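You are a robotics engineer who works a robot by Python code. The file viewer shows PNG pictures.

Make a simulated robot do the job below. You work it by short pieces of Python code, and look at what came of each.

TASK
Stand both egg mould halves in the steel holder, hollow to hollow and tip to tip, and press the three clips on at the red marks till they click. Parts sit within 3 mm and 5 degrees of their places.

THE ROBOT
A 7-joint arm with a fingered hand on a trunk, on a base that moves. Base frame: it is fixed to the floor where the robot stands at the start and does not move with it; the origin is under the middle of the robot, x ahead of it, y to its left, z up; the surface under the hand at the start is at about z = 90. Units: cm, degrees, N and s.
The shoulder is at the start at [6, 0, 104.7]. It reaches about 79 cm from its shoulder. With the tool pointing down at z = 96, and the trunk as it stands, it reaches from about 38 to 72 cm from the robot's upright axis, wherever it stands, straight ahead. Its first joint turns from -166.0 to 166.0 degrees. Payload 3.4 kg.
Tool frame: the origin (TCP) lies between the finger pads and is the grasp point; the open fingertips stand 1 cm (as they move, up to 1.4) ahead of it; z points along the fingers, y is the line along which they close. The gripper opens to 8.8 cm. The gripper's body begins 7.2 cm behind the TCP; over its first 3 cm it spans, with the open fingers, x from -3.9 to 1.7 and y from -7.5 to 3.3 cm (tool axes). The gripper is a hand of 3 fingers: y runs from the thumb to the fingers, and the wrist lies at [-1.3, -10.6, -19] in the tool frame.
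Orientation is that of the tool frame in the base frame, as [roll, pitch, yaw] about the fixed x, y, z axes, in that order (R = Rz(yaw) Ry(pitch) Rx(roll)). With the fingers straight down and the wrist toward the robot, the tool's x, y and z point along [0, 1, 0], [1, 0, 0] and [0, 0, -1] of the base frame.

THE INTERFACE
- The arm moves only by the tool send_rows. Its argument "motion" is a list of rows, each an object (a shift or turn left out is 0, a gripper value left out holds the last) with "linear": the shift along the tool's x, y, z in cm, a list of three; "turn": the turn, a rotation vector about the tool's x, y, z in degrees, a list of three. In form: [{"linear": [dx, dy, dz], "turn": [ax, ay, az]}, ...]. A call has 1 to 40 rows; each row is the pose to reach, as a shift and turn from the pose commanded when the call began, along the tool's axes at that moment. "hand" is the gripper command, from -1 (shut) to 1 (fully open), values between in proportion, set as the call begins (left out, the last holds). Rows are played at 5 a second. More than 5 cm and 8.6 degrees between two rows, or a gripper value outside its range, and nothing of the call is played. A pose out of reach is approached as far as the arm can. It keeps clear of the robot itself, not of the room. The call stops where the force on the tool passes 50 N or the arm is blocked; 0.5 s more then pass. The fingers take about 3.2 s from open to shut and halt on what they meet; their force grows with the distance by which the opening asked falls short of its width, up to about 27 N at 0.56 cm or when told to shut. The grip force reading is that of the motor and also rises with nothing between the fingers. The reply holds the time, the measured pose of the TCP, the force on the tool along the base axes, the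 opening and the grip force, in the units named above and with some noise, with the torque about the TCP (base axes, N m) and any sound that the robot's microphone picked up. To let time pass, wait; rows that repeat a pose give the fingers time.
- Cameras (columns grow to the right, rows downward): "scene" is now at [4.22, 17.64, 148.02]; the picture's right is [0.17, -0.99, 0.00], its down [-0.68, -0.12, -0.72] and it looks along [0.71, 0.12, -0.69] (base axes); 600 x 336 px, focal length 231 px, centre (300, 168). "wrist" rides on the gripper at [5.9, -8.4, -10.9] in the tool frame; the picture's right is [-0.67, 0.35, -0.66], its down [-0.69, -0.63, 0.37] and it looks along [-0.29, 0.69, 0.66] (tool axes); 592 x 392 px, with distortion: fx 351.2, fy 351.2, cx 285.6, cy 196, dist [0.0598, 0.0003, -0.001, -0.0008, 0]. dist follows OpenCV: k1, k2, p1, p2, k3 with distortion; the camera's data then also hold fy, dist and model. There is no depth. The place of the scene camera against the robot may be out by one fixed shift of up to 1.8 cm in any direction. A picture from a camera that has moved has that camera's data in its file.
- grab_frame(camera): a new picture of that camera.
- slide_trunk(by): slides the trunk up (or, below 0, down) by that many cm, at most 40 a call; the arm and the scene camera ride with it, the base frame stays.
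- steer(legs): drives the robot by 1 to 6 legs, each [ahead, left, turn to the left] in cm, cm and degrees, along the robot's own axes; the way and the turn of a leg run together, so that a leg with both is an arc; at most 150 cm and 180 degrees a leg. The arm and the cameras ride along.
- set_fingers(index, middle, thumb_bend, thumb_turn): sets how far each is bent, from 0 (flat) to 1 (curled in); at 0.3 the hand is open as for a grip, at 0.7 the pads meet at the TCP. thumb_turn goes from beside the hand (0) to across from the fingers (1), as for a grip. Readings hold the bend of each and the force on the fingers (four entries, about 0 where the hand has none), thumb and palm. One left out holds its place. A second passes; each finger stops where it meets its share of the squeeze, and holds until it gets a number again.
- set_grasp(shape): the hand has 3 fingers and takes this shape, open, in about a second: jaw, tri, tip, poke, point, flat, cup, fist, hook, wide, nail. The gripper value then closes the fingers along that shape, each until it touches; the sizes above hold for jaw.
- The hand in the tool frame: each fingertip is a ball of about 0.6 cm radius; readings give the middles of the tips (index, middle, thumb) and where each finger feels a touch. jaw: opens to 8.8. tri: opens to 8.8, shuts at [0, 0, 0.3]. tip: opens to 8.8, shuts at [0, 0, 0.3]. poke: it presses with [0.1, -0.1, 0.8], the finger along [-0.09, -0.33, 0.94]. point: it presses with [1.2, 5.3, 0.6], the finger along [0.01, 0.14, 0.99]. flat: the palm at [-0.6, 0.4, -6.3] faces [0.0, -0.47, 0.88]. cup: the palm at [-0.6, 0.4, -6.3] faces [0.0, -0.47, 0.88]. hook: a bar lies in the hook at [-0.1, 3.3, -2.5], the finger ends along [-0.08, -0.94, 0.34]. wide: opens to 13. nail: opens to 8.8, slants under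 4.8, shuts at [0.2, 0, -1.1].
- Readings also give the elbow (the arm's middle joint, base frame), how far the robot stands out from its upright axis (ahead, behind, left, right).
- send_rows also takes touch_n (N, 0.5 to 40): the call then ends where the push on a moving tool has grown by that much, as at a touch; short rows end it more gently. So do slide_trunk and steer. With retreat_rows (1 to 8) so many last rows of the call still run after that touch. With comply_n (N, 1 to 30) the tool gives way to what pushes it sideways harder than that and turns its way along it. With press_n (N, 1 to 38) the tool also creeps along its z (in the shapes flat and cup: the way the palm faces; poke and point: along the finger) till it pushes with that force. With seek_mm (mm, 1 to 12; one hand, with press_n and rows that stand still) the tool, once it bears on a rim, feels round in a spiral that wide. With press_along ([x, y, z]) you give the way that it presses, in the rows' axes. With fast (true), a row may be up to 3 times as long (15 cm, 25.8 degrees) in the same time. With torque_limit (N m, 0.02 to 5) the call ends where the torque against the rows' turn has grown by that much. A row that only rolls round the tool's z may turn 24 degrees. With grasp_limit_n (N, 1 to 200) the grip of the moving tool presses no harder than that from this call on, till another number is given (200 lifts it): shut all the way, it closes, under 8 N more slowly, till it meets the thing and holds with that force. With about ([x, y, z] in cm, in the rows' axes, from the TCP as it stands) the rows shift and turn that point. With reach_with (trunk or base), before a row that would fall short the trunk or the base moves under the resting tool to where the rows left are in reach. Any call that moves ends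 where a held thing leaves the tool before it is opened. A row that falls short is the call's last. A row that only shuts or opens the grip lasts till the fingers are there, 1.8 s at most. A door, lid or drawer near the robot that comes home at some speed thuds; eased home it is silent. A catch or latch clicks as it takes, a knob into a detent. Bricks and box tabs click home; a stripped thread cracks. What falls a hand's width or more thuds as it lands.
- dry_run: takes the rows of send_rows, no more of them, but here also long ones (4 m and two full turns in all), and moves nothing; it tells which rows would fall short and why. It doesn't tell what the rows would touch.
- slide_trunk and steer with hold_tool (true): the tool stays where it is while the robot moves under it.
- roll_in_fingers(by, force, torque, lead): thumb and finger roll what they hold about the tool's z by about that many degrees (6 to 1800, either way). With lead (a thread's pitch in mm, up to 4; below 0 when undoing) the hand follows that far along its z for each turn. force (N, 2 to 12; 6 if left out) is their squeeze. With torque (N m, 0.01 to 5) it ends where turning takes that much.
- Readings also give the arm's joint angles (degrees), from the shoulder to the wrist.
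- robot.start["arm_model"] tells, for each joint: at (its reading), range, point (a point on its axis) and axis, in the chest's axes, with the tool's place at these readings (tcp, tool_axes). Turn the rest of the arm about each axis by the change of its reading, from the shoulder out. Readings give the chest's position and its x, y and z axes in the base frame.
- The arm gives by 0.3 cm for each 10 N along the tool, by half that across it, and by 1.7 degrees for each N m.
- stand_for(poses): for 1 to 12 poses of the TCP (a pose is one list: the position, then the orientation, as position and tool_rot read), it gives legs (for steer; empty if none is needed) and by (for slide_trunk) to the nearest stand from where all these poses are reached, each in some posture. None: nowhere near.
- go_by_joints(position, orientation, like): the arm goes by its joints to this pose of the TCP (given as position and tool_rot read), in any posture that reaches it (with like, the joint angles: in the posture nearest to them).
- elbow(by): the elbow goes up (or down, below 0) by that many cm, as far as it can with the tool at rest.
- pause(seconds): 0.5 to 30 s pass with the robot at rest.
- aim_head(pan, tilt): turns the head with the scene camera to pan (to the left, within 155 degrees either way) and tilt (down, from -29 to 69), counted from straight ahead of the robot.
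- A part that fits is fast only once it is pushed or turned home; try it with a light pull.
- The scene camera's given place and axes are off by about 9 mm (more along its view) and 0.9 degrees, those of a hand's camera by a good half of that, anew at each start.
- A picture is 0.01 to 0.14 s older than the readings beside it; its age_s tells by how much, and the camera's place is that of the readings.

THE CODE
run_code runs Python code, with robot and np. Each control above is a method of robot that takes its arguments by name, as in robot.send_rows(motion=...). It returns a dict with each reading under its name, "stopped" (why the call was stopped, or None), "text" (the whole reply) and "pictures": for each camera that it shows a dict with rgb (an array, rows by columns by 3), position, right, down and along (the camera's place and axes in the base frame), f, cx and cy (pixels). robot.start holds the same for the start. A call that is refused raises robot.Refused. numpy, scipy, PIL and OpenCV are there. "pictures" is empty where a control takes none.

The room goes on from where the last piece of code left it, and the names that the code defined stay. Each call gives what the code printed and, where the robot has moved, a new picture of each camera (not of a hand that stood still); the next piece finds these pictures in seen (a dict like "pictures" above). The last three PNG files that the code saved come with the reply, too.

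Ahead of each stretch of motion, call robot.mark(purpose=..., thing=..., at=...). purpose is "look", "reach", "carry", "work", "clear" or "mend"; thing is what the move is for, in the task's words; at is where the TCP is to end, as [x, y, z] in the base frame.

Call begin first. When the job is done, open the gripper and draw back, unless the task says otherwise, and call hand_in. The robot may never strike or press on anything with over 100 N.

Request:
begin()

```text
The code runs in /workdir/runs/start0.
clock: 0.0
position: [46.23, -4.22, 121.93]
tool_rot: [-179.9, 0.0, 90.0]
ft_force: [-0.7, 0.0, -0.2]
wrist_torque: [0.03, -0.02, 0.01]
grip_width: 8.75
grip_force: 0.0
shape: jaw
bend: [0.3, 0.3, 0.3, 0.97]
finger forces: [0.1, 0.0, 0.0, 0.0, 0.0, 0.1]
fingertips: [[0.48, 4.9, 0.22], [-0.89, 5.04, 0.35], [0.04, -4.93, 0.11]]
joint angles: [7.1, -6.0, -3.1, 83.6, 6.4, 66.0, -10.9]
elbow: [6.65, -0.27, 130.76]
trunk travel left (down, up): [-52.0, 7.0]
robot x, y, heading: [-0.28, -0.19, -0.4]
stands out: [52.7, 24.5, 24.8, 23.7]
chest position: [-0.08, 0.05, 104.75]
chest axes: [[1.0, 0.0, 0.0005], [0.0, 1.0, -0.0005], [-0.0005, 0.0005, 1.0]]
head pan, tilt: [9.8, 43.9]
at 0 s; pictures: scene, wrist
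```

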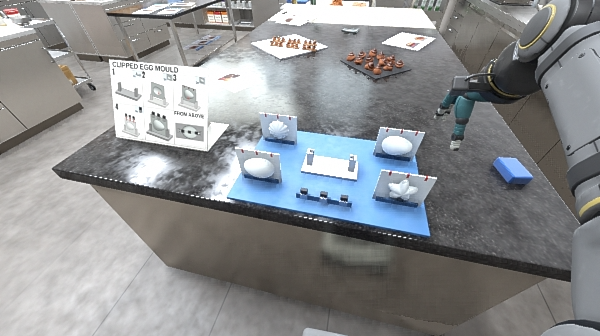

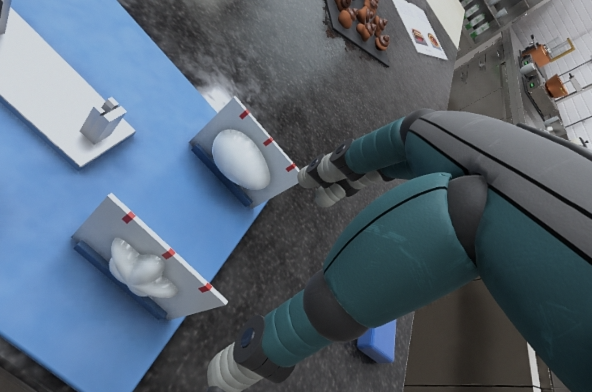

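```python
from PIL import Image
import cv2, json
print({k:v for k,v in robot.start.items() if k not in('pictures','text')})
P=robot.start['pictures']
for k,p in P.items(): print(k,{a:b for a,b in p.items() if a!='rgb'})
def crop(p,box,s,name):
    im=Image.fromarray(p['rgb'] if isinstance(p,dict) else p).crop(box); im=im.resize((int(im.width*s),int(im.height*s)),Image.LANCZOS); im.save(name)
crop(P['scene'],(100,50,240,160),7,'a.png')
crop(P['scene'],(220,100,450,240),5,'b.png')
crop(P['wrist'],(0,0,330,392),3,'c.png')
```

```text
{'stopped': None, 'clock': 0.0, 'position': [46.23, -4.22, 121.93], 'tool_rot': [-179.9, 0.0, 90.0], 'ft_force': [-0.7, 0.0, -0.2], 'wrist_torque': [0.03, -0.02, 0.01], 'grip_width': 8.75, 'grip_force': 0.0, 'shape': 'jaw', 'bend': [0.3, 0.3, 0.3, 0.97], 'finger forces': [0.1, 0.0, 0.0, 0.0, 0.0, 0.1], 'fingertips': [[0.48, 4.9, 0.22], [-0.89, 5.04, 0.35], [0.04, -4.93, 0.11]], 'joint angles': [7.1, -6.0, -3.1, 83.6, 6.4, 66.0, -10.9], 'elbow': [6.65, -0.27, 130.76], 'trunk travel left (down, up)': [-52.0, 7.0], 'robot x, y, heading': [-0.28, -0.19, -0.4], 'stands out': [52.7, 24.5, 24.8, 23.7], 'chest position': [-0.08, 0.05, 104.75], 'chest axes': [[1.0, 0.0, 0.0005], [0.0, 1.0, -0.0005], [-0.0005, 0.0005, 1.0]], 'head pan, tilt': [9.8, 43.9], 'arm_model': {'at': [7.12, -6.01, -3.07, 83.59, 6.39, 66.0, -10.95], 'range': [[-164.0, 164.0], [-84.0, 118.0], [-147.0, 147.0], [2.0, 147.0], [-164.0, 164.0], [-115.0, 115.0], [-172.0, 172.0]], 'point': [[6.04, -0.04, -15.32], [6.05, -0.05, 0.03], [5.24, 0.05, 7.8], [6.71, -0.33, 26.28], [15.54, -1.94, 31.76], [35.84, -5.61, 36.29], [40.05, -5.61, 30.7]], 'axis': [[-0.0005, 0.0005, -1.0], [0.1239, 0.9923, 0.0004], [-0.1035, 0.0125, 0.9946], [0.1765, 0.9843, 0.006], [0.9612, -0.1736, 0.2144], [0.1518,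 0.9817, 0.1147], [0.6014, 0.0004, -0.7989]], 'slides': [False, False, False, False, False, False, False], 'tcp': [46.42, -4.33, 17.31], 'tool_axes': [[0.0001, 1.0, 0.0005], [1.0, -0.0001, -0.0005], [-0.0005, 0.0005, -1.0]]}}
scene {'position': array([  4.22,  17.64, 148.02]), 'right': array([ 1.695e-01, -9.855e-01,  6.000e-04]), 'down': array([-0.683 , -0.1178, -0.7209]), 'along': array([ 0.7105,  0.1218, -0.6931]), 'f': 230.7, 'cx': 300.0, 'cy': 168.0, 'age_s': 0.03}
wrist {'position': array([ 37.9 ,   1.64, 132.85]), 'right': array([ 0.3492, -0.6692,  0.6559]), 'down': array([-0.629 , -0.6863, -0.3652]), 'along': array([ 0.6945, -0.2851, -0.6605]), 'f': 351.2, 'cx': 285.6, 'cy': 196.0, 'fy': 351.2, 'dist': array([ 0.0598,  0.0003, -0.001 , -0.0008,  0.    ]), 'model': 'radial', 'age_s': 0.05}
at 0 s; pictures: a.png, b.png, c.png
```

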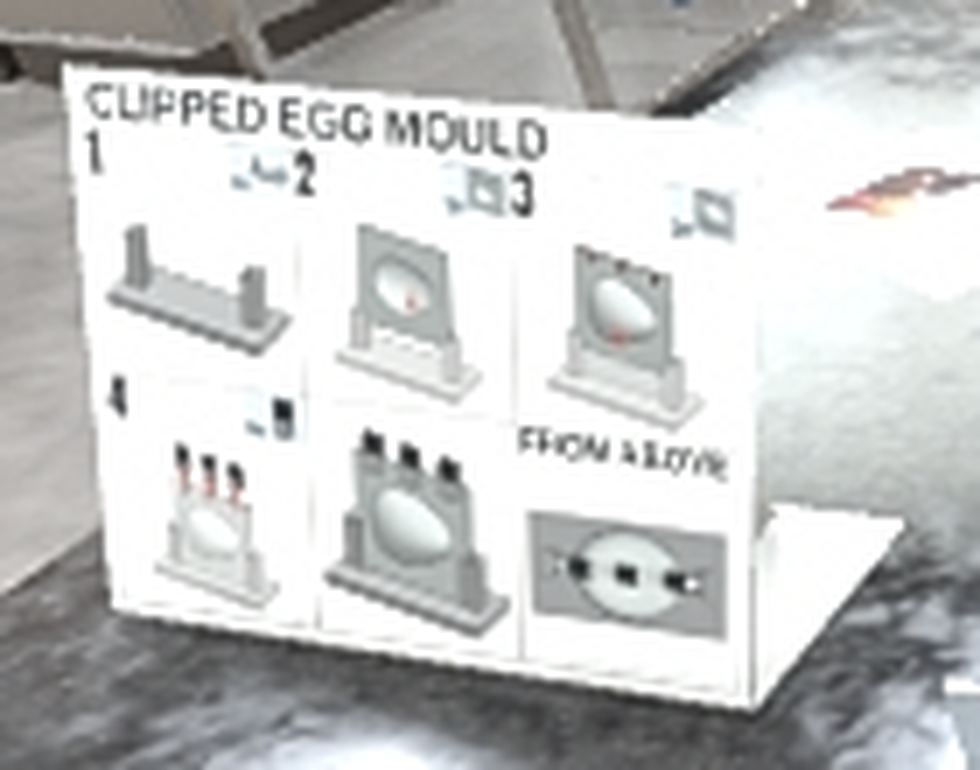

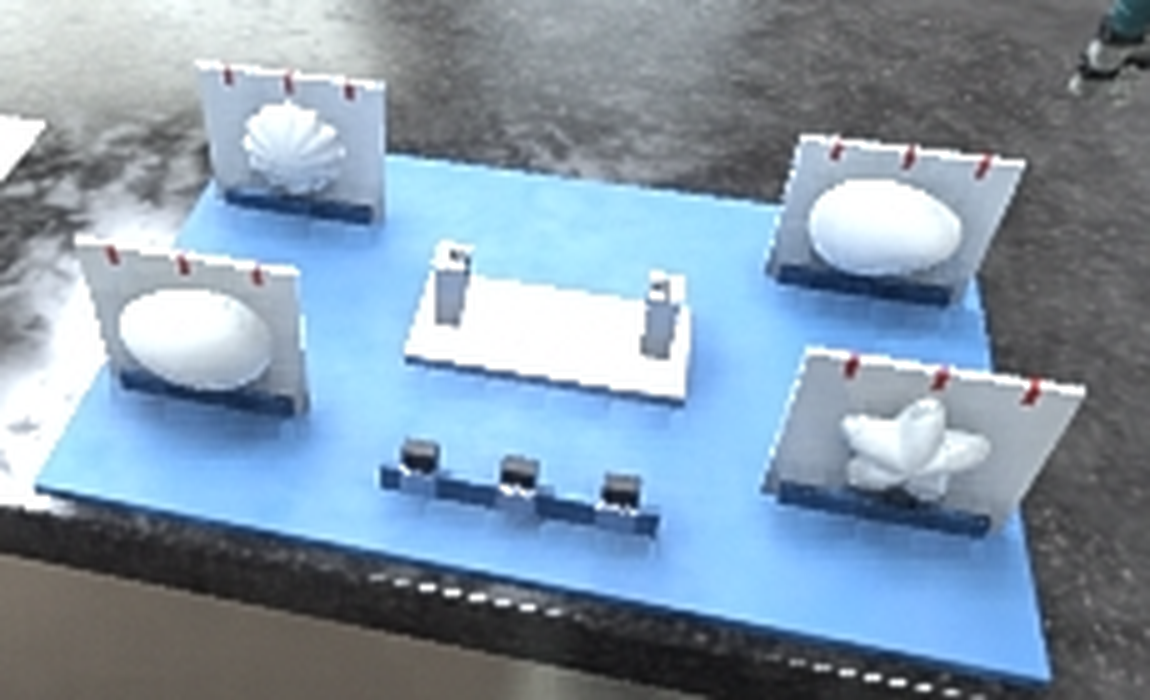

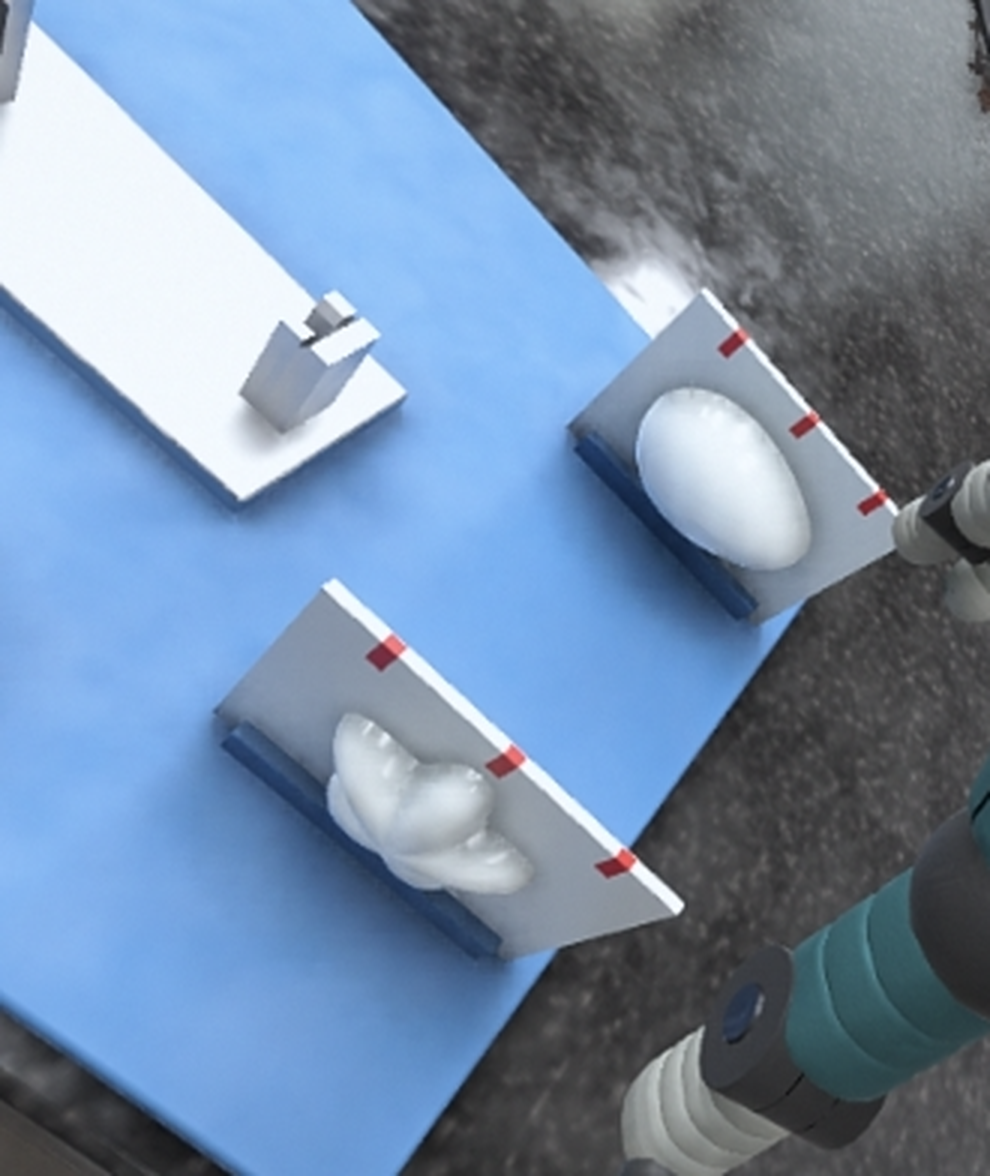

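```python
from scipy.spatial.transform import Rotation as Rot
from scipy.optimize import least_squares
np.set_printoptions(precision=2,suppress=True,linewidth=160)
def ray(p,u,v):
    if 'dist' in p:
        K=np.array([[p['f'],0,p['cx']],[0,p['fy'],p['cy']],[0,0,1]])
        x,y=cv2.undistortPoints(np.array([[[u,v]]],float),K,np.array(p['dist']))[0,0]
    else: x,y=(u-p['cx'])/p['f'],(v-p['cy'])/p['f']
    d=p['right']*x+p['down']*y+p['along']; return d/np.linalg.norm(d)
def onz(p,u,v,z):
    d=ray(p,u,v); return p['position']+d*(z-p['position'][2])/d[2]
def proj(p,X):
    X=np.atleast_2d(X)-p['position']; z=X@p['along']; x=X@p['right']/z; y=X@p['down']/z
    if 'dist' in p:
        k1,k2,p1,p2,k3=p['dist']; r2=x*x+y*y; c=1+k1*r2+k2*r2**2+k3*r2**3
        x,y=x*c+2*p1*x*y+p2*(r2+2*x*x), y*c+p1*(r2+2*y*y)+2*p2*x*y
    return np.c_[x*p['f']+p['cx'],y*p['f']+p['cy']]
def tri(obs):
    A=np.zeros((3,3));b=np.zeros(3)
    for p,u,v in obs:
        d=ray(p,u,v);M=np.eye(3)-np.outer(d,d);A+=M;b+=M@p['position']
    X=np.linalg.solve(A,b); return X,[np.round(proj(p,X)[0]-[u,v],1) for p,u,v in obs]
def avg(cam,n=8):
    fr=[robot.grab_frame(camera=cam) for i in range(n)]
    ps=[f['pictures'][cam] for f in fr]
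    p=dict(ps[-1]); p['rgb']=np.clip(np.mean([q['rgb'].astype(float) for q in ps],0)+.5,0,255).astype(np.uint8)
    for k in('position','right','down','along'): p[k]=np.mean([q[k] for q in ps],0)
    return p
r=robot.grab_frame(camera='scene'); print(r.keys(), r['text'])
S0=avg('scene');W0=avg('wrist')
print(S0['position'],W0['position'])
crop(S0,(228,140,298,195),14,'a.png')
crop(S0,(365,118,435,173),14,'b.png')
crop(S0,(290,140,370,215),13,'c.png')
pairs={'eggR TL':((220+801/5,100+135/5),(705/3,290/3)),'eggR BL':((220+767/5,100+272/5),(568/3,428/3)),
'star TL':((220+806/5,100+350/5),(329/3,582/3)),'star TR':((220+1085/5,100+388/5),(681/3,910/3)),
'base FR':((220+685/5,100+398/5),(240/3,499/3)),'base BR':((220+691/5,100+309/5),(406/3,394/3)),
'eggR m1':((220+837/5,100+150/5),(735/3,342/3)),'eggR m2':((220+910/5,100+157/5),(806/3,424/3)),'eggR m3':((220+985/5,100+165/5),(874/3,501/3))}
for k,(a,b) in pairs.items(): print(k,*tri([(S0,*a),(W0,*b)]))
```

```text
dict_keys(['stopped', 'text', 'taken', 'pictures']) taken
[  4.22  17.64 148.02] [ 37.9    1.64 132.85]
eggR TL [ 75.32   1.75 103.04] [array([-0.1, -0.3]), array([-0.2,  0.7])]
eggR BL [74.61  1.58 91.25] [array([-0.2, -0.3]), array([-0. ,  0.9])]
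star TL [ 54.02   3.03 102.57] [array([-0.4, -0.3]), array([0.3, 1.5])]
star TR [ 53.   -11.44 102.98] [array([-0.4, -0.1]), array([0.6, 0.8])]
base FR [60.29  7.86 91.3 ] [array([-0.5, -0.5]), array([0.2, 1.9])]
base BR [69.22  7.33 91.42] [array([-0.2, -0.3]), array([-0. ,  1.1])]
eggR m1 [ 75.02  -0.74 102.42] [array([-0.3, -0.6]), array([-0.4,  1.6])]
eggR m2 [ 74.38  -5.38 102.77] [array([-0.3, -0.5]), array([-0.1,  1.4])]
eggR m3 [ 73.92 -10.03 102.99] [array([-0.5, -0.5]), array([0.2, 1.6])]
at 0 s; pictures: a.png, b.png, c.png
```

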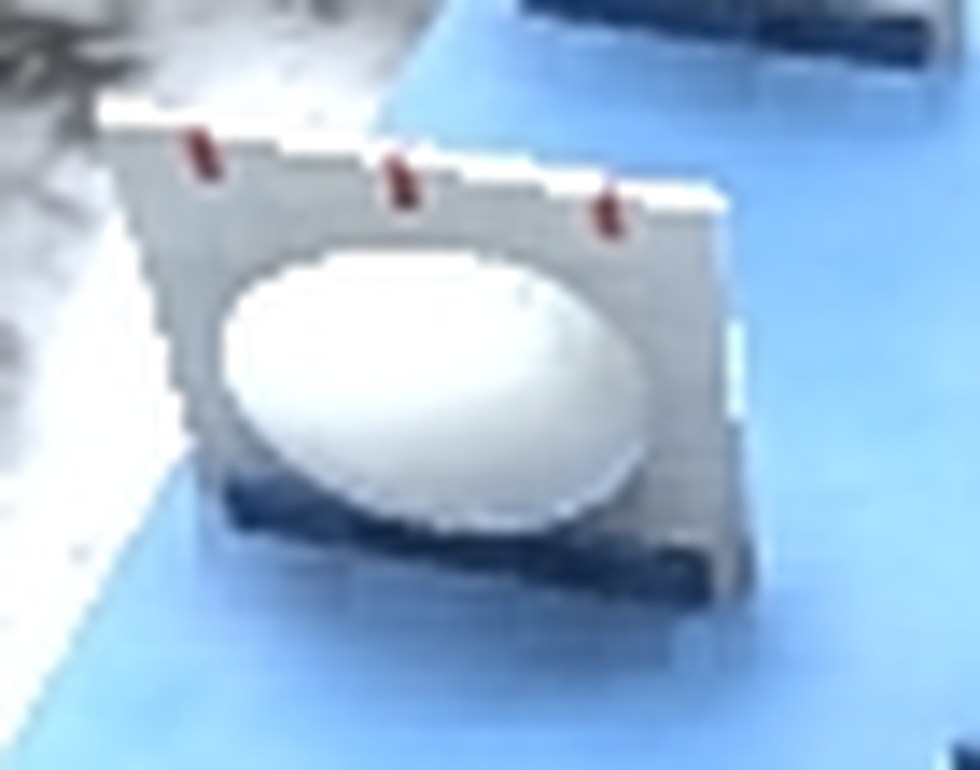

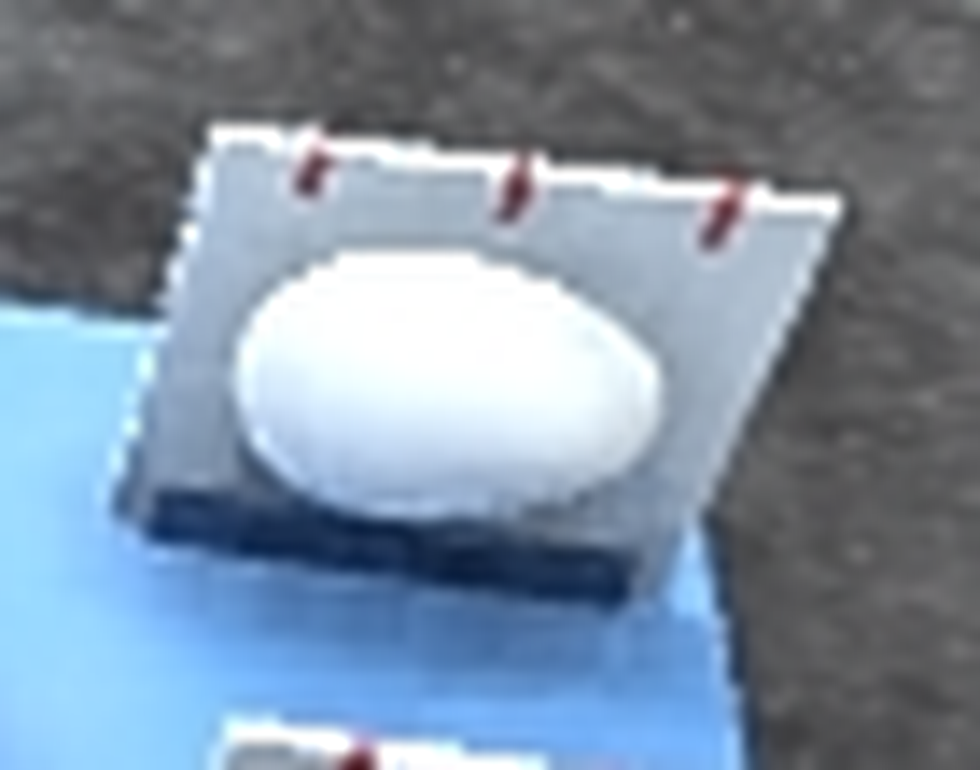

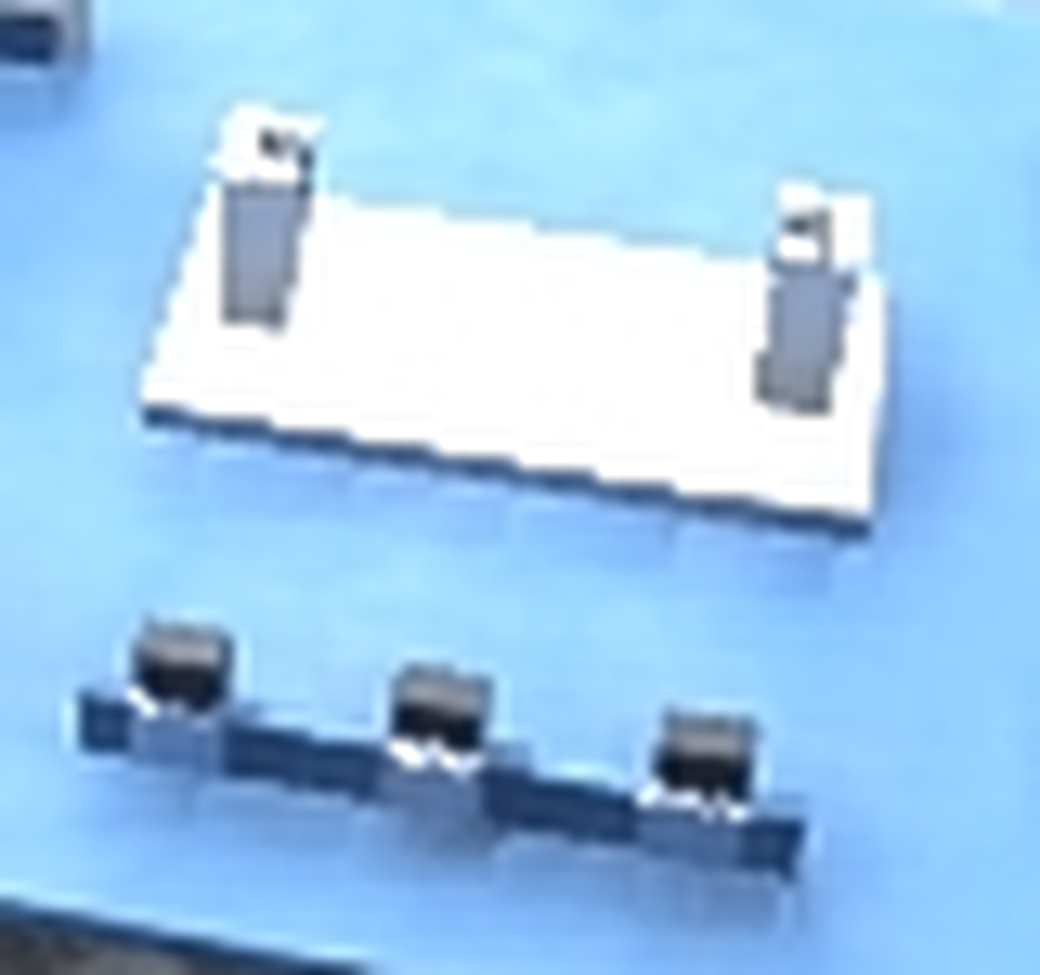

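```python
for k,(u,v,z) in {'eggL TL':(228+100/14,140+112/14,102.8),'eggL TR':(228+722/14,140+198/14,102.8),'eggL BR':(228+755/14,140+597/14,90.7),
 'eggL m1':(228+195/14,140+130/14,102.8),'eggL m2':(228+397/14,140+160/14,102.8),'eggL m3':(228+605/14,140+190/14,102.8),
 'eggR TL':(365+212/14,118+132/14,102.8),'eggR TR':(365+843/14,118+208/14,102.8),
 'base FL':(290+142/13,140+400/13,91.35),'base FR':(290+870/13,140+515/13,91.35),'base BR':(290+887/13,140+288/13,91.35),
 'clip1':(290+185/13,140+645/13,94.5),'clip2':(290+442/13,140+688/13,94.5),'clip3':(290+708/13,140+733/13,94.5),
 'railL':(290+82/13,140+748/13,90.5),'railR':(290+795/13,140+875/13,90.5),
 'tabL':(53,169,90),'tabR':(570,272,90),'matFL':(227.5,197,90.3),'matFR':(430,236,90.3),'cab floor':(168,266,0),'cab floor2':(480,330,0),
 'cardTL':(109,59,110),'cardBR':(208,151,90),'cardBL':(116,137,90),'sponge':(512,170,92)}.items(): print(k,onz(S0,u,v,z))
def Rt(yaw,tilt=0):
    return (Rot.from_euler('xyz',[180,0,yaw],degrees=True)*Rot.from_euler('y',tilt,degrees=True))
poses=[[55,38,101,180,0,-95],[55,38,112,180,0,-95],[74.4,-5.4,101,180,0,85],[74.4,-5.4,112,180,0,85],[65,17,101,180,0,85],[65,17,112,180,0,85],[51,10,93,180,0,85],[51,23,93,180,0,85]]
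try:
    r=robot.stand_for(poses=poses);print(r)
except Exception as e: print(e)
crop(W0,(70,85,145,175),12,'a.png')
crop(W0,(180,85,310,215),8,'b.png')
```

```text
eggL TL [ 55.98  46.97 102.8 ]
eggL TR [ 55.47  32.68 102.8 ]
eggL BR [54.94 32.5  90.7 ]
eggL m1 [ 55.74  44.67 102.8 ]
eggL m2 [ 55.51  39.97 102.8 ]
eggL m3 [ 55.3   35.23 102.8 ]
eggR TL [ 75.27   1.68 102.8 ]
eggR TR [ 74.54 -13.01 102.8 ]
base FL [60.99 27.04 91.35]
base FR [60.01  7.75 91.35]
base BR [68.95  7.23 91.35]
clip1 [49.93 24.16 94.5 ]
clip2 [49.65 18.09 94.5 ]
clip3 [49.35 11.98 94.5 ]
railL [49.65 26.61 90.5 ]
railR [48.76  9.41 90.5 ]
tabL [ 48.02 115.59  90.  ]
tabR [ 38.49 -44.22  90.  ]
matFL [46.29 48.32 90.3 ]
matFR [ 42.78 -12.22  90.3 ]
cab floor [ 52.1  111.76   0.  ]
cab floor2 [ 49.06 -72.47   0.  ]
cardTL [100.39 124.63 110.  ]
cardBR [67.04 65.08 90.  ]
cardBL [ 69.08 107.45  90.  ]
sponge [ 73.19 -45.28  92.  ]
{'stopped': None, 'text': 'legs: None\nby: None', 'legs': None, 'by': None, 'pictures': {}}
at 0 s; pictures: scene, wrist, a.png, b.png
```

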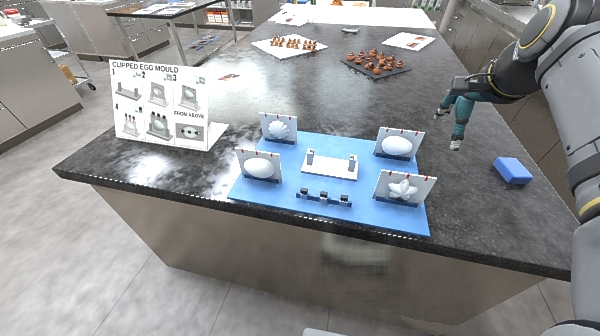

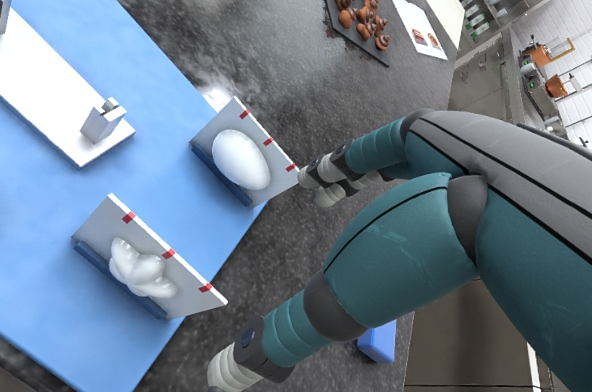

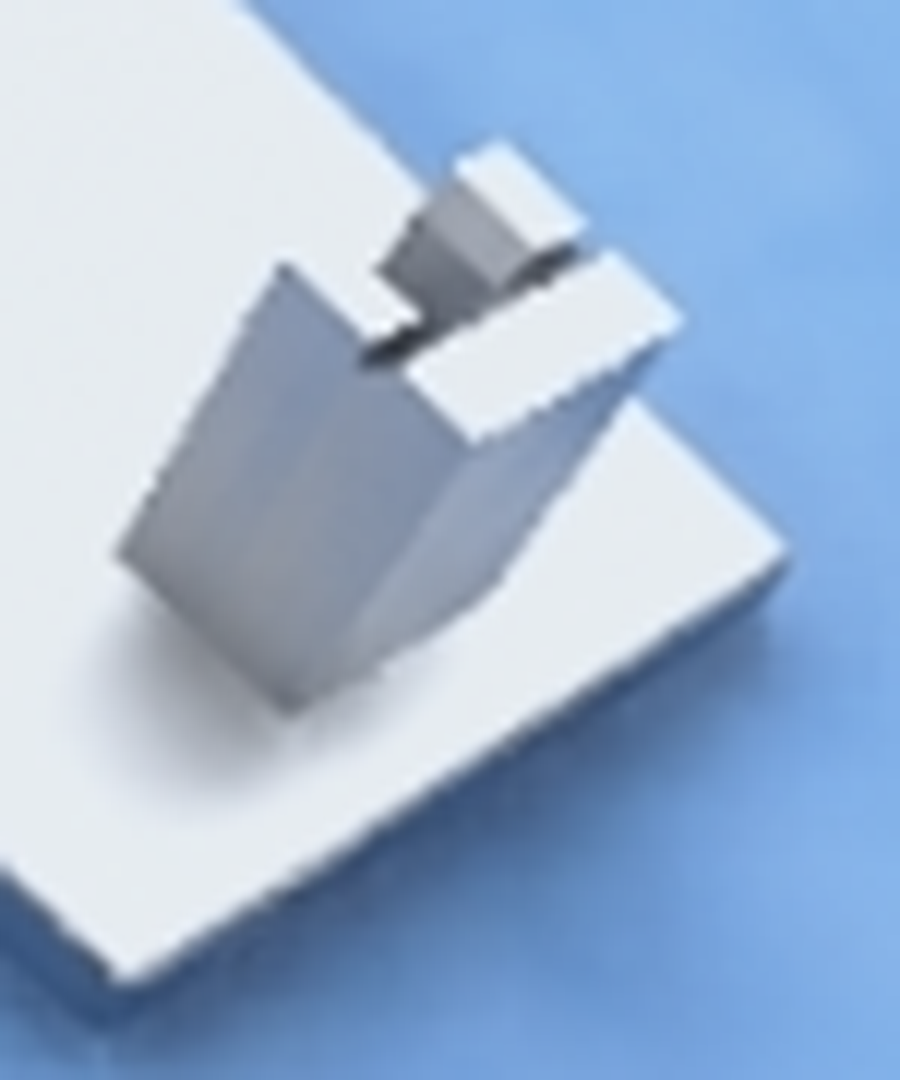

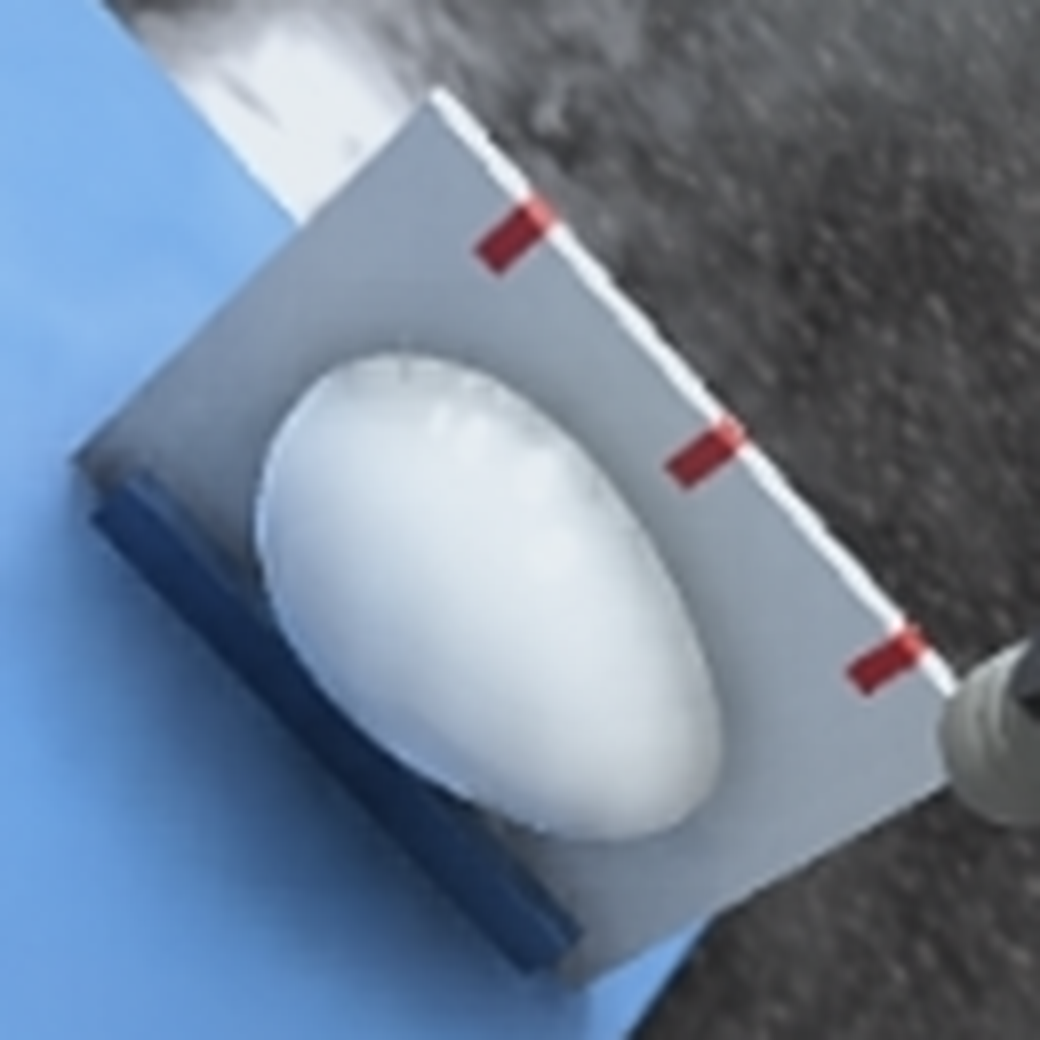

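```python
AM=robot.start['arm_model']
q0=np.array(AM['at']);PT=np.array(AM['point']);AX=np.array(AM['axis']);AX/=np.linalg.norm(AX,axis=1)[:,None];RG=np.array(AM['range'])
T0=np.array(AM['tcp']);R0=np.array(AM['tool_axes']).T
def rod(a,t):
    K=np.array([[0,-a[2],a[1]],[a[2],0,-a[0]],[-a[1],a[0],0]]);return np.eye(3)+np.sin(t)*K+(1-np.cos(t))*K@K
def fk(q,full=False):
    R=np.eye(3);t=np.zeros(3);pts=[];axs=[]
    for i in range(7):
        pts.append(R@PT[i]+t);axs.append(R@AX[i])
        Ri=rod(AX[i],np.radians(q[i]-q0[i]));ti=PT[i]-Ri@PT[i]
        t=R@ti+t;R=R@Ri
    if full: return R@T0+t,R@R0,np.array(pts),np.array(axs)
    return R@T0+t,R@R0
def ik(p,Rm,qs,w=0.0):
    def f(q):
        a,b=fk(q);return np.r_[a-p,Rot.from_matrix(b@Rm.T).as_rotvec()*30,w*(q-qs)]
    def J(q):
        a,b,pts,axs=fk(q,True);return np.r_[np.cross(axs,a-pts).T*np.pi/180,axs.T*30*np.pi/180,w*np.eye(7)]
    s=least_squares(f,np.clip(qs,RG[:,0]+1,RG[:,1]-1),jac=J,bounds=(RG[:,0],RG[:,1]),max_nfev=60)
    return s.x,np.linalg.norm(s.fun[:6])
print(fk(np.zeros(7),True)[2])
rng=np.random.default_rng(0)
def best(pose,chest,n=8):
    p=np.array(pose[:3])-chest;Rm=Rot.from_euler('xyz',pose[3:],degrees=True).as_matrix();out=[]
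    for i in range(n):
        qs=q0.copy() if i==0 else np.array([rng.uniform(-90,90),rng.uniform(0,60),rng.uniform(-60,60),70,rng.uniform(-90,90),70,rng.uniform(-170,170)])
        q,e=ik(p,Rm,qs);m=np.min(np.minimum(q-RG[:,0],RG[:,1]-q));out.append((e>0.05,round(e,1),-m,q))
    out.sort(key=lambda a:a[:3]);return out[0]
PS={'Lrev':[55.5,40,101.5,180,0,-93],'Lrev up':[55.5,40,106,180,0,-93],'L':[55.5,40,101.5,180,0,87],'R':[74.8,-5.6,101.5,180,0,87],'R up':[74.8,-5.6,109,180,0,87],'H':[65,17,109,180,0,87],'C':[49.5,18,93.5,180,0,87]}
for ch in ([0,0,104.75],[10,15,111],[15,15,111],[15,25,111],[20,20,111]):
    print(ch)
    for k,v in PS.items(): print('  ',k,best(v,np.array(ch)))
```

```text
[[  6.04  -0.04 -15.32]
 [  6.05  -0.05   0.03]
 [  6.05  -0.05   7.84]
 [  9.49  -0.06  26.06]
 [  6.06  -0.06  36.01]
 [  6.07  -0.07  57.13]
 [  6.07  -0.08  64.13]]
[0, 0, 104.75]
   Lrev (np.True_, np.float64(14.2), np.float64(-4.207517328508487), array([ -29.03,   69.4 ,   34.73,   13.8 ,   -6.22,  110.79, -131.74]))
   Lrev up (np.True_, np.float64(15.3), np.float64(-1.8547608531142572), array([ -29.7 ,   65.28,   27.07,   13.8 ,    2.2 ,  113.15, -130.95]))
   L (np.False_, np.float64(0.0), np.float64(-17.66116276637204), array([-36.55,  67.47,  52.83,  19.66, -78.74,  78.54,  55.75]))
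   R (np.True_, np.float64(2.5), np.float64(-11.804126179636842), array([  9.78,  68.55,  28.13,  13.8 , -26.49,  59.47,  -0.03]))
   R up (np.True_, np.float64(4.4), np.float64(-11.809742161880962), array([  9.47,  61.75,  24.61,  13.81, -22.37,  63.74,  -0.21]))
   H (np.False_, np.float64(0.0), np.float64(-38.054128663070955), array([-11.61,  44.51,  17.59,  40.05, -29.43,  63.55,  28.98]))
   C (np.False_, np.float64(0.0), np.float64(-35.14317265717479), array([-87.46,  38.15, -72.64, 111.86,  42.13,  25.33,  -0.66]))
[10, 15, 111]
   Lrev (np.True_, np.float64(0.3), np.float64(-4.6554760047001764e-10), array([ -19.57,   64.34,   25.66,   32.47,   -0.04,  115.  , -139.53]))
   Lrev up (np.True_, np.float64(1.6), np.float64(-5.949587489340047e-09), array([ -17.08,   57.36,   28.85,   38.02,   -0.03,  115.  , -137.28]))
   L (np.False_, np.float64(0.0), np.float64(-37.769578973509695), array([-80.3 ,  20.74, -45.81, 109.23, -20.  ,  29.33,  58.3 ]))
   R (np.False_, np.float64(0.0), np.float64(-55.337781629076524), array([ 30.89,  49.16,  13.45,  57.34,   4.69,  39.62, -24.88]))
   R up (np.False_, np.float64(0.0), np.float64(-44.081805114324865), array([ 41.67,  52.49,  43.4 ,  46.08, -26.36,  53.91, -11.17]))
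   H (np.False_, np.float64(0.0), np.float64(-46.35060260739844), array([ -9.2 ,  10.6 ,  -7.99, 100.65,  -2.78,  31.96,   6.7 ]))
   C (np.True_, np.float64(0.3), np.float64(-2.842170943040401e-14), array([ -86.05,    4.83,  -80.59,  147.  , -162.35,    4.28,  172.  ]))
[15, 15, 111]
   Lrev (np.False_, np.float64(0.0), np.float64(-12.544098855321238), array([  -7.65,   53.21,   42.6 ,   60.78,   -6.58,  102.46, -132.15]))
   Lrev up (np.False_, np.float64(0.0), np.float64(-6.154927488891943), array([ -11.62,   49.13,   36.62,   55.52,   -0.71,  108.85, -132.91]))
   L (np.False_, np.float64(0.0), np.float64(-28.42982802903103), array([-98.89,  14.35, -57.5 , 118.57, -29.28,  30.96,  70.29]))
   R (np.False_, np.float64(0.0), np.float64(-69.76731677654685), array([  4.12,  40.75, -33.33,  77.23,  54.79,  41.97, -55.4 ]))
   R up (np.False_, np.float64(0.0), np.float64(-67.21855770692048), array([ 50.79,  37.93,  39.67,  69.22, -14.39,  44.45, -14.97]))
   H (np.False_, np.float64(0.0), np.float64(-33.80698676784304), array([ 58.69,  -0.02,  60.98, 113.19,  -6.37,  30.06,   9.74]))
   C (np.True_, np.float64(4.4), np.float64(-2.842170943040401e-14), array([-96.24, -36.05, -85.11, 147.  , -95.38,  38.57,  86.71]))
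[15, 25, 111]
   Lrev (np.False_, np.float64(0.0), np.float64(-15.830471939619514), array([  -4.  ,   37.68,   22.29,   78.38,    3.56,   99.17, -151.47]))
   Lrev up (np.False_, np.float64(0.0), np.float64(-9.285970847894973), array([   4.53,   37.72,   36.53,   74.23,   -1.26,  105.71, -145.01]))
   L (np.False_, np.float64(0.0), np.float64(-13.843583673110743), array([-123.93,   31.88, -102.54,  133.16,   33.21,   23.2 ,    4.62]))
   R (np.False_, np.float64(0.0), np.float64(-51.711366127962414), array([ 59.26,  60.34,  52.84,  53.71, -31.37,  47.29, -21.66]))
   R up (np.False_, np.float64(0.0), np.float64(-39.22248634782873), array([ 55.49,  58.52,  56.63,  41.22, -32.58,  59.94, -21.98]))
   H (np.False_, np.float64(0.0), np.float64(-36.401822123140064), array([-41.42,   4.16, -57.8 , 110.6 ,  20.52,  32.22, -26.18]))
   C (np.True_, np.float64(3.2), np.float64(-2.842170943040401e-14), array([-46.06,  -2.69, -69.44, 147.  ,  76.85,  10.61, -95.24]))
[20, 20, 111]
   Lrev (np.False_, np.float64(0.0), np.float64(-22.11590526846996), array([  -1.7 ,   34.49,   34.77,   87.47,    3.67,   92.88, -141.22]))
   Lrev up (np.False_, np.float64(0.0), np.float64(-15.69698368633226), array([   7.63,   35.69,   49.81,   83.6 ,   -0.92,   99.3 , -134.03]))
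   L (np.False_, np.float64(0.0), np.float64(-12.022410117798472), array([ 32.34, -23.14,  71.53, 134.98,  -8.86,  25.78,  53.14]))
   R (np.False_, np.float64(0.0), np.float64(-63.36324876154481), array([  4.15,  39.93, -43.71,  83.64,  66.14,  48.18, -69.69]))
   R up (np.False_, np.float64(0.0), np.float64(-70.91064867622609), array([ 61.76,  33.4 ,  40.19,  76.09,  -4.89,  43.7 , -27.35]))
   H (np.False_, np.float64(0.0), np.float64(-23.09651919110965), array([ 30.77, -11.19,  21.35, 123.9 ,  14.6 ,  30.27, -15.67]))
   C (np.True_, np.float64(8.3), np.float64(-2.842170943040401e-14), array([105.09, -79.28,  80.74, 147.  , 103.74,  78.62, -74.1 ]))
at 0 s; pictures: none, as the robot has not moved
```

```python
print(robot.stand_for(poses=[PS[k] for k in('Lrev','Lrev up','R','R up','H')])['text'])
def rect(p,O,ex,ey,w,h,s,interp=cv2.INTER_CUBIC):
    a,b=np.meshgrid(np.arange(int(w*s))/s,np.arange(int(h*s))/s)
    X=O+a.reshape(-1,1)*ex+b.reshape(-1,1)*ey;uv=proj(p,X).reshape(a.shape+(2,)).astype(np.float32)-0.5
    return cv2.remap(p['rgb'],uv[...,0],uv[...,1],interp)
ex=np.array([-np.sin(np.radians(2.8)),-np.cos(np.radians(2.8)),0]);dn=np.array([0,0,-1.])
A=rect(S0,np.array([55.98,46.97,102.8])-ex-dn,ex,dn,16.5,15,35);B=rect(S0,np.array([75.27,1.68,102.8])-ex-dn,ex,dn,16.5,15,35)
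Image.fromarray(np.hstack([A,B])).save('a.png')
for z in(0,20,30,40,60): print(z,onz(S0,305,329,z),onz(S0,360,335,z))
print(onz(S0,90,184,80),onz(S0,90,184,83))
```

```text
legs: None
by: None
0 [33.61 19.9   0.  ] [35.92 -9.14  0.  ]
20 [29.64 19.59 20.  ] [31.64 -5.52 20.  ]
30 [27.65 19.44 30.  ] [29.5  -3.71 30.  ]
40 [25.67 19.29 40.  ] [27.35 -1.9  40.  ]
60 [21.7  18.98 60.  ] [23.07  1.72 60.  ]
[ 50.76 110.09  80.  ] [ 48.71 106.01  83.  ]
at 0 s; pictures: scene, wrist, a.png
```

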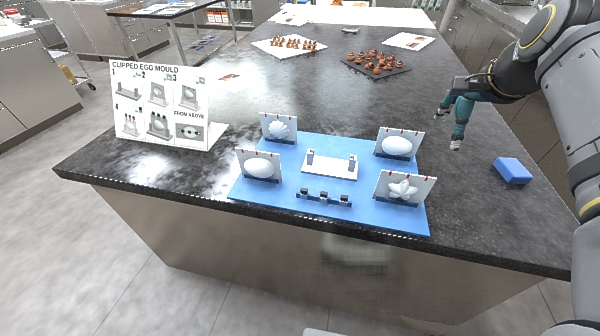

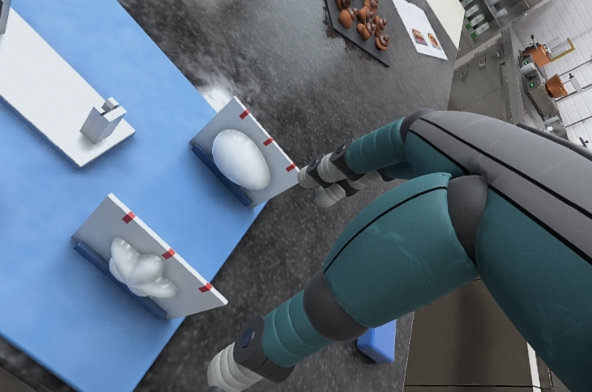

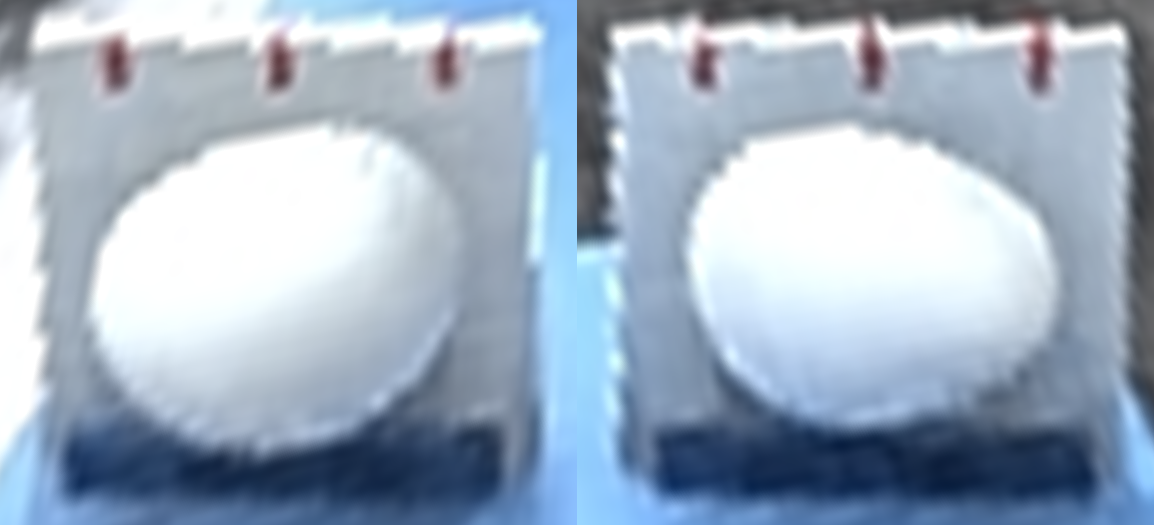

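```python
for ks in (['Lrev'],['Lrev up'],['R'],['R','R up','H'],['Lrev','H'],['Lrev','R']):
    print(ks,robot.stand_for(poses=[PS[k] for k in ks])['text'].replace('\n',' '))
for p in ([65,17,102,180,0,-93],[65,17,109,180,0,-93],[74.8,-5.6,101.5,180,0,-93],[45,20,101.5,180,0,-93],[41,20,104,180,0,-93],[90,0,102,180,0,90],[100,0,102,180,0,90]):
    print(p,robot.stand_for(poses=[p])['text'].replace('\n',' '))
class St: pass
st=St(); st.p=np.array(robot.start['position']); st.R=Rot.from_euler('xyz',robot.start['tool_rot'],degrees=True)
def row(p,R): return {'linear':[float(x) for x in st.R.inv().apply(np.array(p)-st.p)],'turn':[float(x) for x in (st.R.inv()*R).as_rotvec(degrees=True)]}
# the same relative poses as from the planned stand
off=np.array([14.5,20,7])
way=[(np.array([60,25,120])-off,Rt(135)),(np.array([57,33,114])-off,Rt(190)),(np.array([55.5,39,108])-off,Rt(245)),(np.array([55.5,40,105])-off,Rt(267)),(np.array([55.5,40,102])-off,Rt(267))]
print(robot.dry_run(motion=[row(*w) for w in way]))
```

```text
['Lrev'] legs: [[15.0, 37.5, 0.0]] by: 0.0
['Lrev up'] legs: [[22.5, 67.5, 0.0]] by: 0.0
['R'] legs: [[15.0, -7.5, 0.0]] by: 0.0
['R', 'R up', 'H'] legs: [[15.0, 0.0, 0.0]] by: 0.0
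['Lrev', 'H'] legs: [[15.0, 37.5, 0.0]] by: 0.0
['Lrev', 'R'] legs: [[15.0, 15.0, 0.0]] by: 0.0
[65, 17, 102, 180, 0, -93] legs: None by: None
[65, 17, 109, 180, 0, -93] legs: None by: None
[74.8, -5.6, 101.5, 180, 0, -93] legs: None by: None
[45, 20, 101.5, 180, 0, -93] legs: [[15.0, 0.0, 0.0]] by: 0.0
[41, 20, 104, 180, 0, -93] legs: [[7.5, 7.5, 0.0]] by: 0.0
[90, 0, 102, 180, 0, 90] legs: None by: None
[100, 0, 102, 180, 0, 90] legs: None by: None
{'stopped': None, 'text': 'every row is in reach\nfingertips at the last pose, as now bent (base frame): [[36.3, 19.7, 94.9], [36.2, 21.1, 94.8], [46.2, 19.7, 95.0]]', 'every row is in reach': '', 'fingertips at the last pose, as now bent (base frame)': [[36.3, 19.7, 94.9], [36.2, 21.1, 94.8], [46.2, 19.7, 95.0]], 'pictures': {}}
at 0 s; pictures: scene, wrist
```

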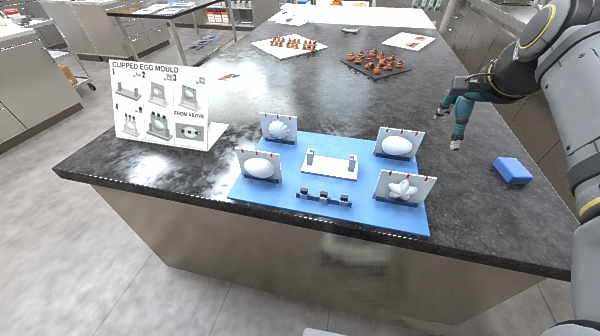

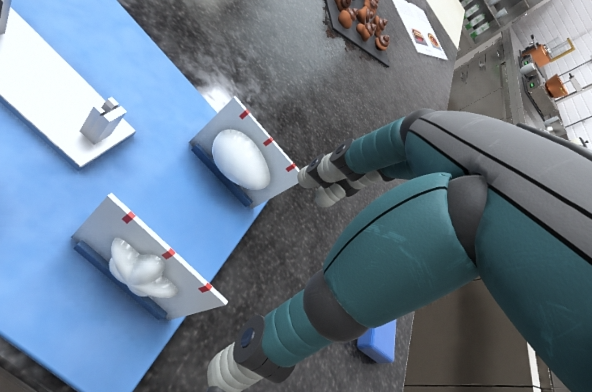

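```python
def show(r,keys=('stopped','clock','position','tool_rot','ft_force','wrist_torque','grip_width','grip_force','finger forces','fingertips','joint angles')):
    print(r['text'])
def sync(r):
    st.p=np.array(r['position']); st.R=Rot.from_euler('xyz',r['tool_rot'],degrees=True); st.r=r
V={}
def snap(name,n=6):
    w=avg('wrist',n);s=avg('scene',n);w['r']=st.r;s['r']=st.r;V['w'+name]=w;V['s'+name]=s;return w,s
W0['r']=robot.start;S0['r']=robot.start;V['w0']=W0;V['s0']=S0
robot.mark(purpose='reach',thing='left egg mould half',at=[55.5,40,102])
r=robot.steer(legs=[[15,21,0]]);show(r);sync(r)
w,s=snap('1')
r=robot.slide_trunk(by=6.5,hold_tool=True);show(r);sync(r)
w,s=snap('2')
crop(w,(0,0,592,392),2,'a.png')
```

```text
clock: 2.1
position: [61.47, 16.37, 122.03]
tool_rot: [180.0, 0.1, 90.1]
ft_force: [-0.1, 0.7, -0.2]
wrist_torque: [-0.03, -0.02, 0.01]
grip_width: 8.78
grip_force: 0.1
shape: jaw
bend: [0.3, 0.3, 0.3, 0.97]
finger forces: [0.0, 0.0, 0.0, 0.0, 0.1, 0.0]
fingertips: [[0.48, 4.9, 0.22], [-0.89, 5.04, 0.35], [0.04, -4.93, 0.11]]
joint angles: [7.1, -6.0, -3.0, 83.6, 6.3, 66.0, -10.9]
elbow: [21.87, 20.18, 130.71]
trunk travel left (down, up): [-52.0, 7.0]
robot x, y, heading: [15.19, 20.66, 0.1]
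stands out: [52.7, 27.8, 26.2, 26.3]
chest position: [15.11, 20.43, 104.7]
chest axes: [[1.0, 0.0014, 0.0004], [-0.0014, 1.0, -0.0007], [-0.0004, 0.0007, 1.0]]
head pan, tilt: [9.8, 43.9]
clock: 3.7
position: [61.43, 16.32, 122.01]
tool_rot: [180.0, 0.1, 90.1]
ft_force: [0.9, 0.4, 0.0]
wrist_torque: [0.02, -0.01, -0.03]
grip_width: 8.78
grip_force: 0.0
shape: jaw
bend: [0.3, 0.3, 0.3, 0.97]
finger forces: [0.0, 0.1, 0.1, 0.1, 0.0, 0.0]
fingertips: [[0.48, 4.9, 0.22], [-0.89, 5.04, 0.35], [0.04, -4.93, 0.11]]
joint angles: [7.6, -9.2, -2.5, 99.1, 7.1, 53.7, -12.5]
elbow: [20.32, 20.44, 137.59]
trunk travel left (down, up): [-58.5, 0.5]
robot x, y, heading: [15.18, 20.64, 0.1]
stands out: [52.7, 27.8, 26.2, 26.2]
chest position: [15.07, 20.39, 111.25]
chest axes: [[1.0, 0.0015, 0.0005], [-0.0015, 1.0, -0.0005], [-0.0005, 0.0005, 1.0]]
head pan, tilt: [9.8, 43.9]
at 4 s; pictures: scene, wrist, a.png
```

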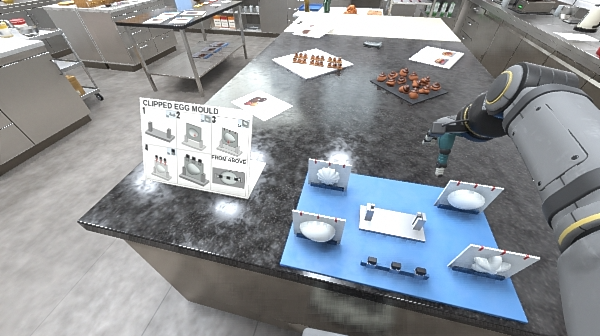

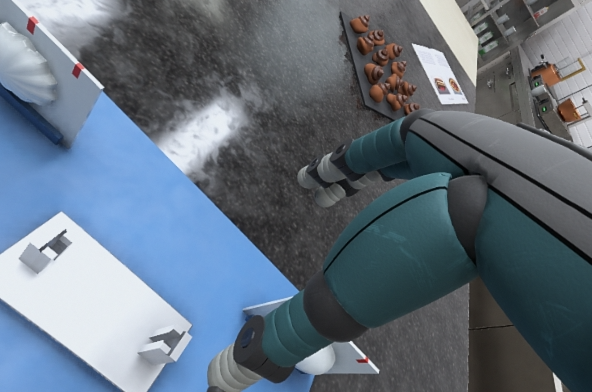

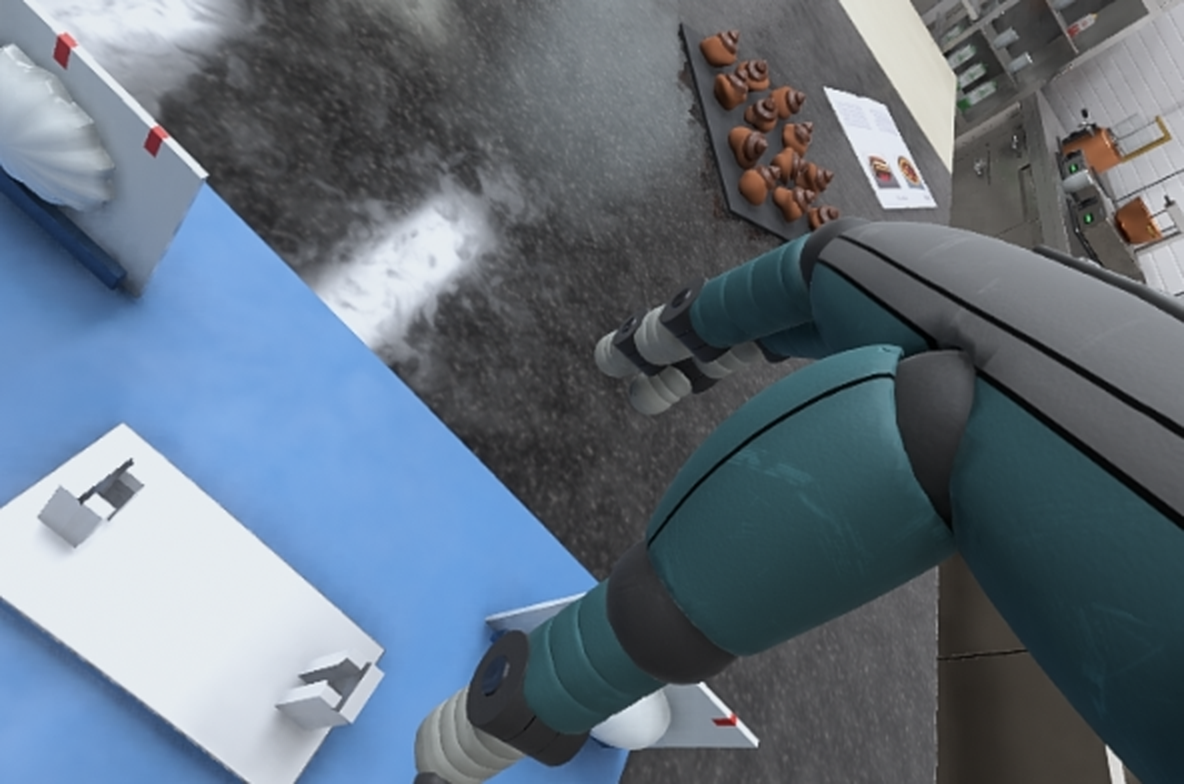

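```python
crop(V['w2'],(10,205,85,280),13,'a.png')
crop(V['w2'],(128,305,203,380),13,'b.png')
crop(V['s1'],(120,70,270,200),7,'c.png')
for k in V: print(k,V[k]['position'],np.round(V[k]['along'],4).tolist())
```

```text
w0 [ 37.9    1.64 132.85] [0.6945, -0.2851, -0.6605]
s0 [  4.22  17.64 148.02] [0.7105, 0.1218, -0.6931]
w1 [ 53.02  22.12 132.87] [0.6964, -0.2854, -0.6585]
s1 [ 19.39  38.11 148.01] [0.7103, 0.1227, -0.6932]
w2 [ 52.99  22.07 132.85] [0.6967, -0.2854, -0.6582]
s2 [ 19.35  38.07 154.55] [0.7104, 0.1228, -0.693]
at 4 s; pictures: a.png, b.png, c.png
```

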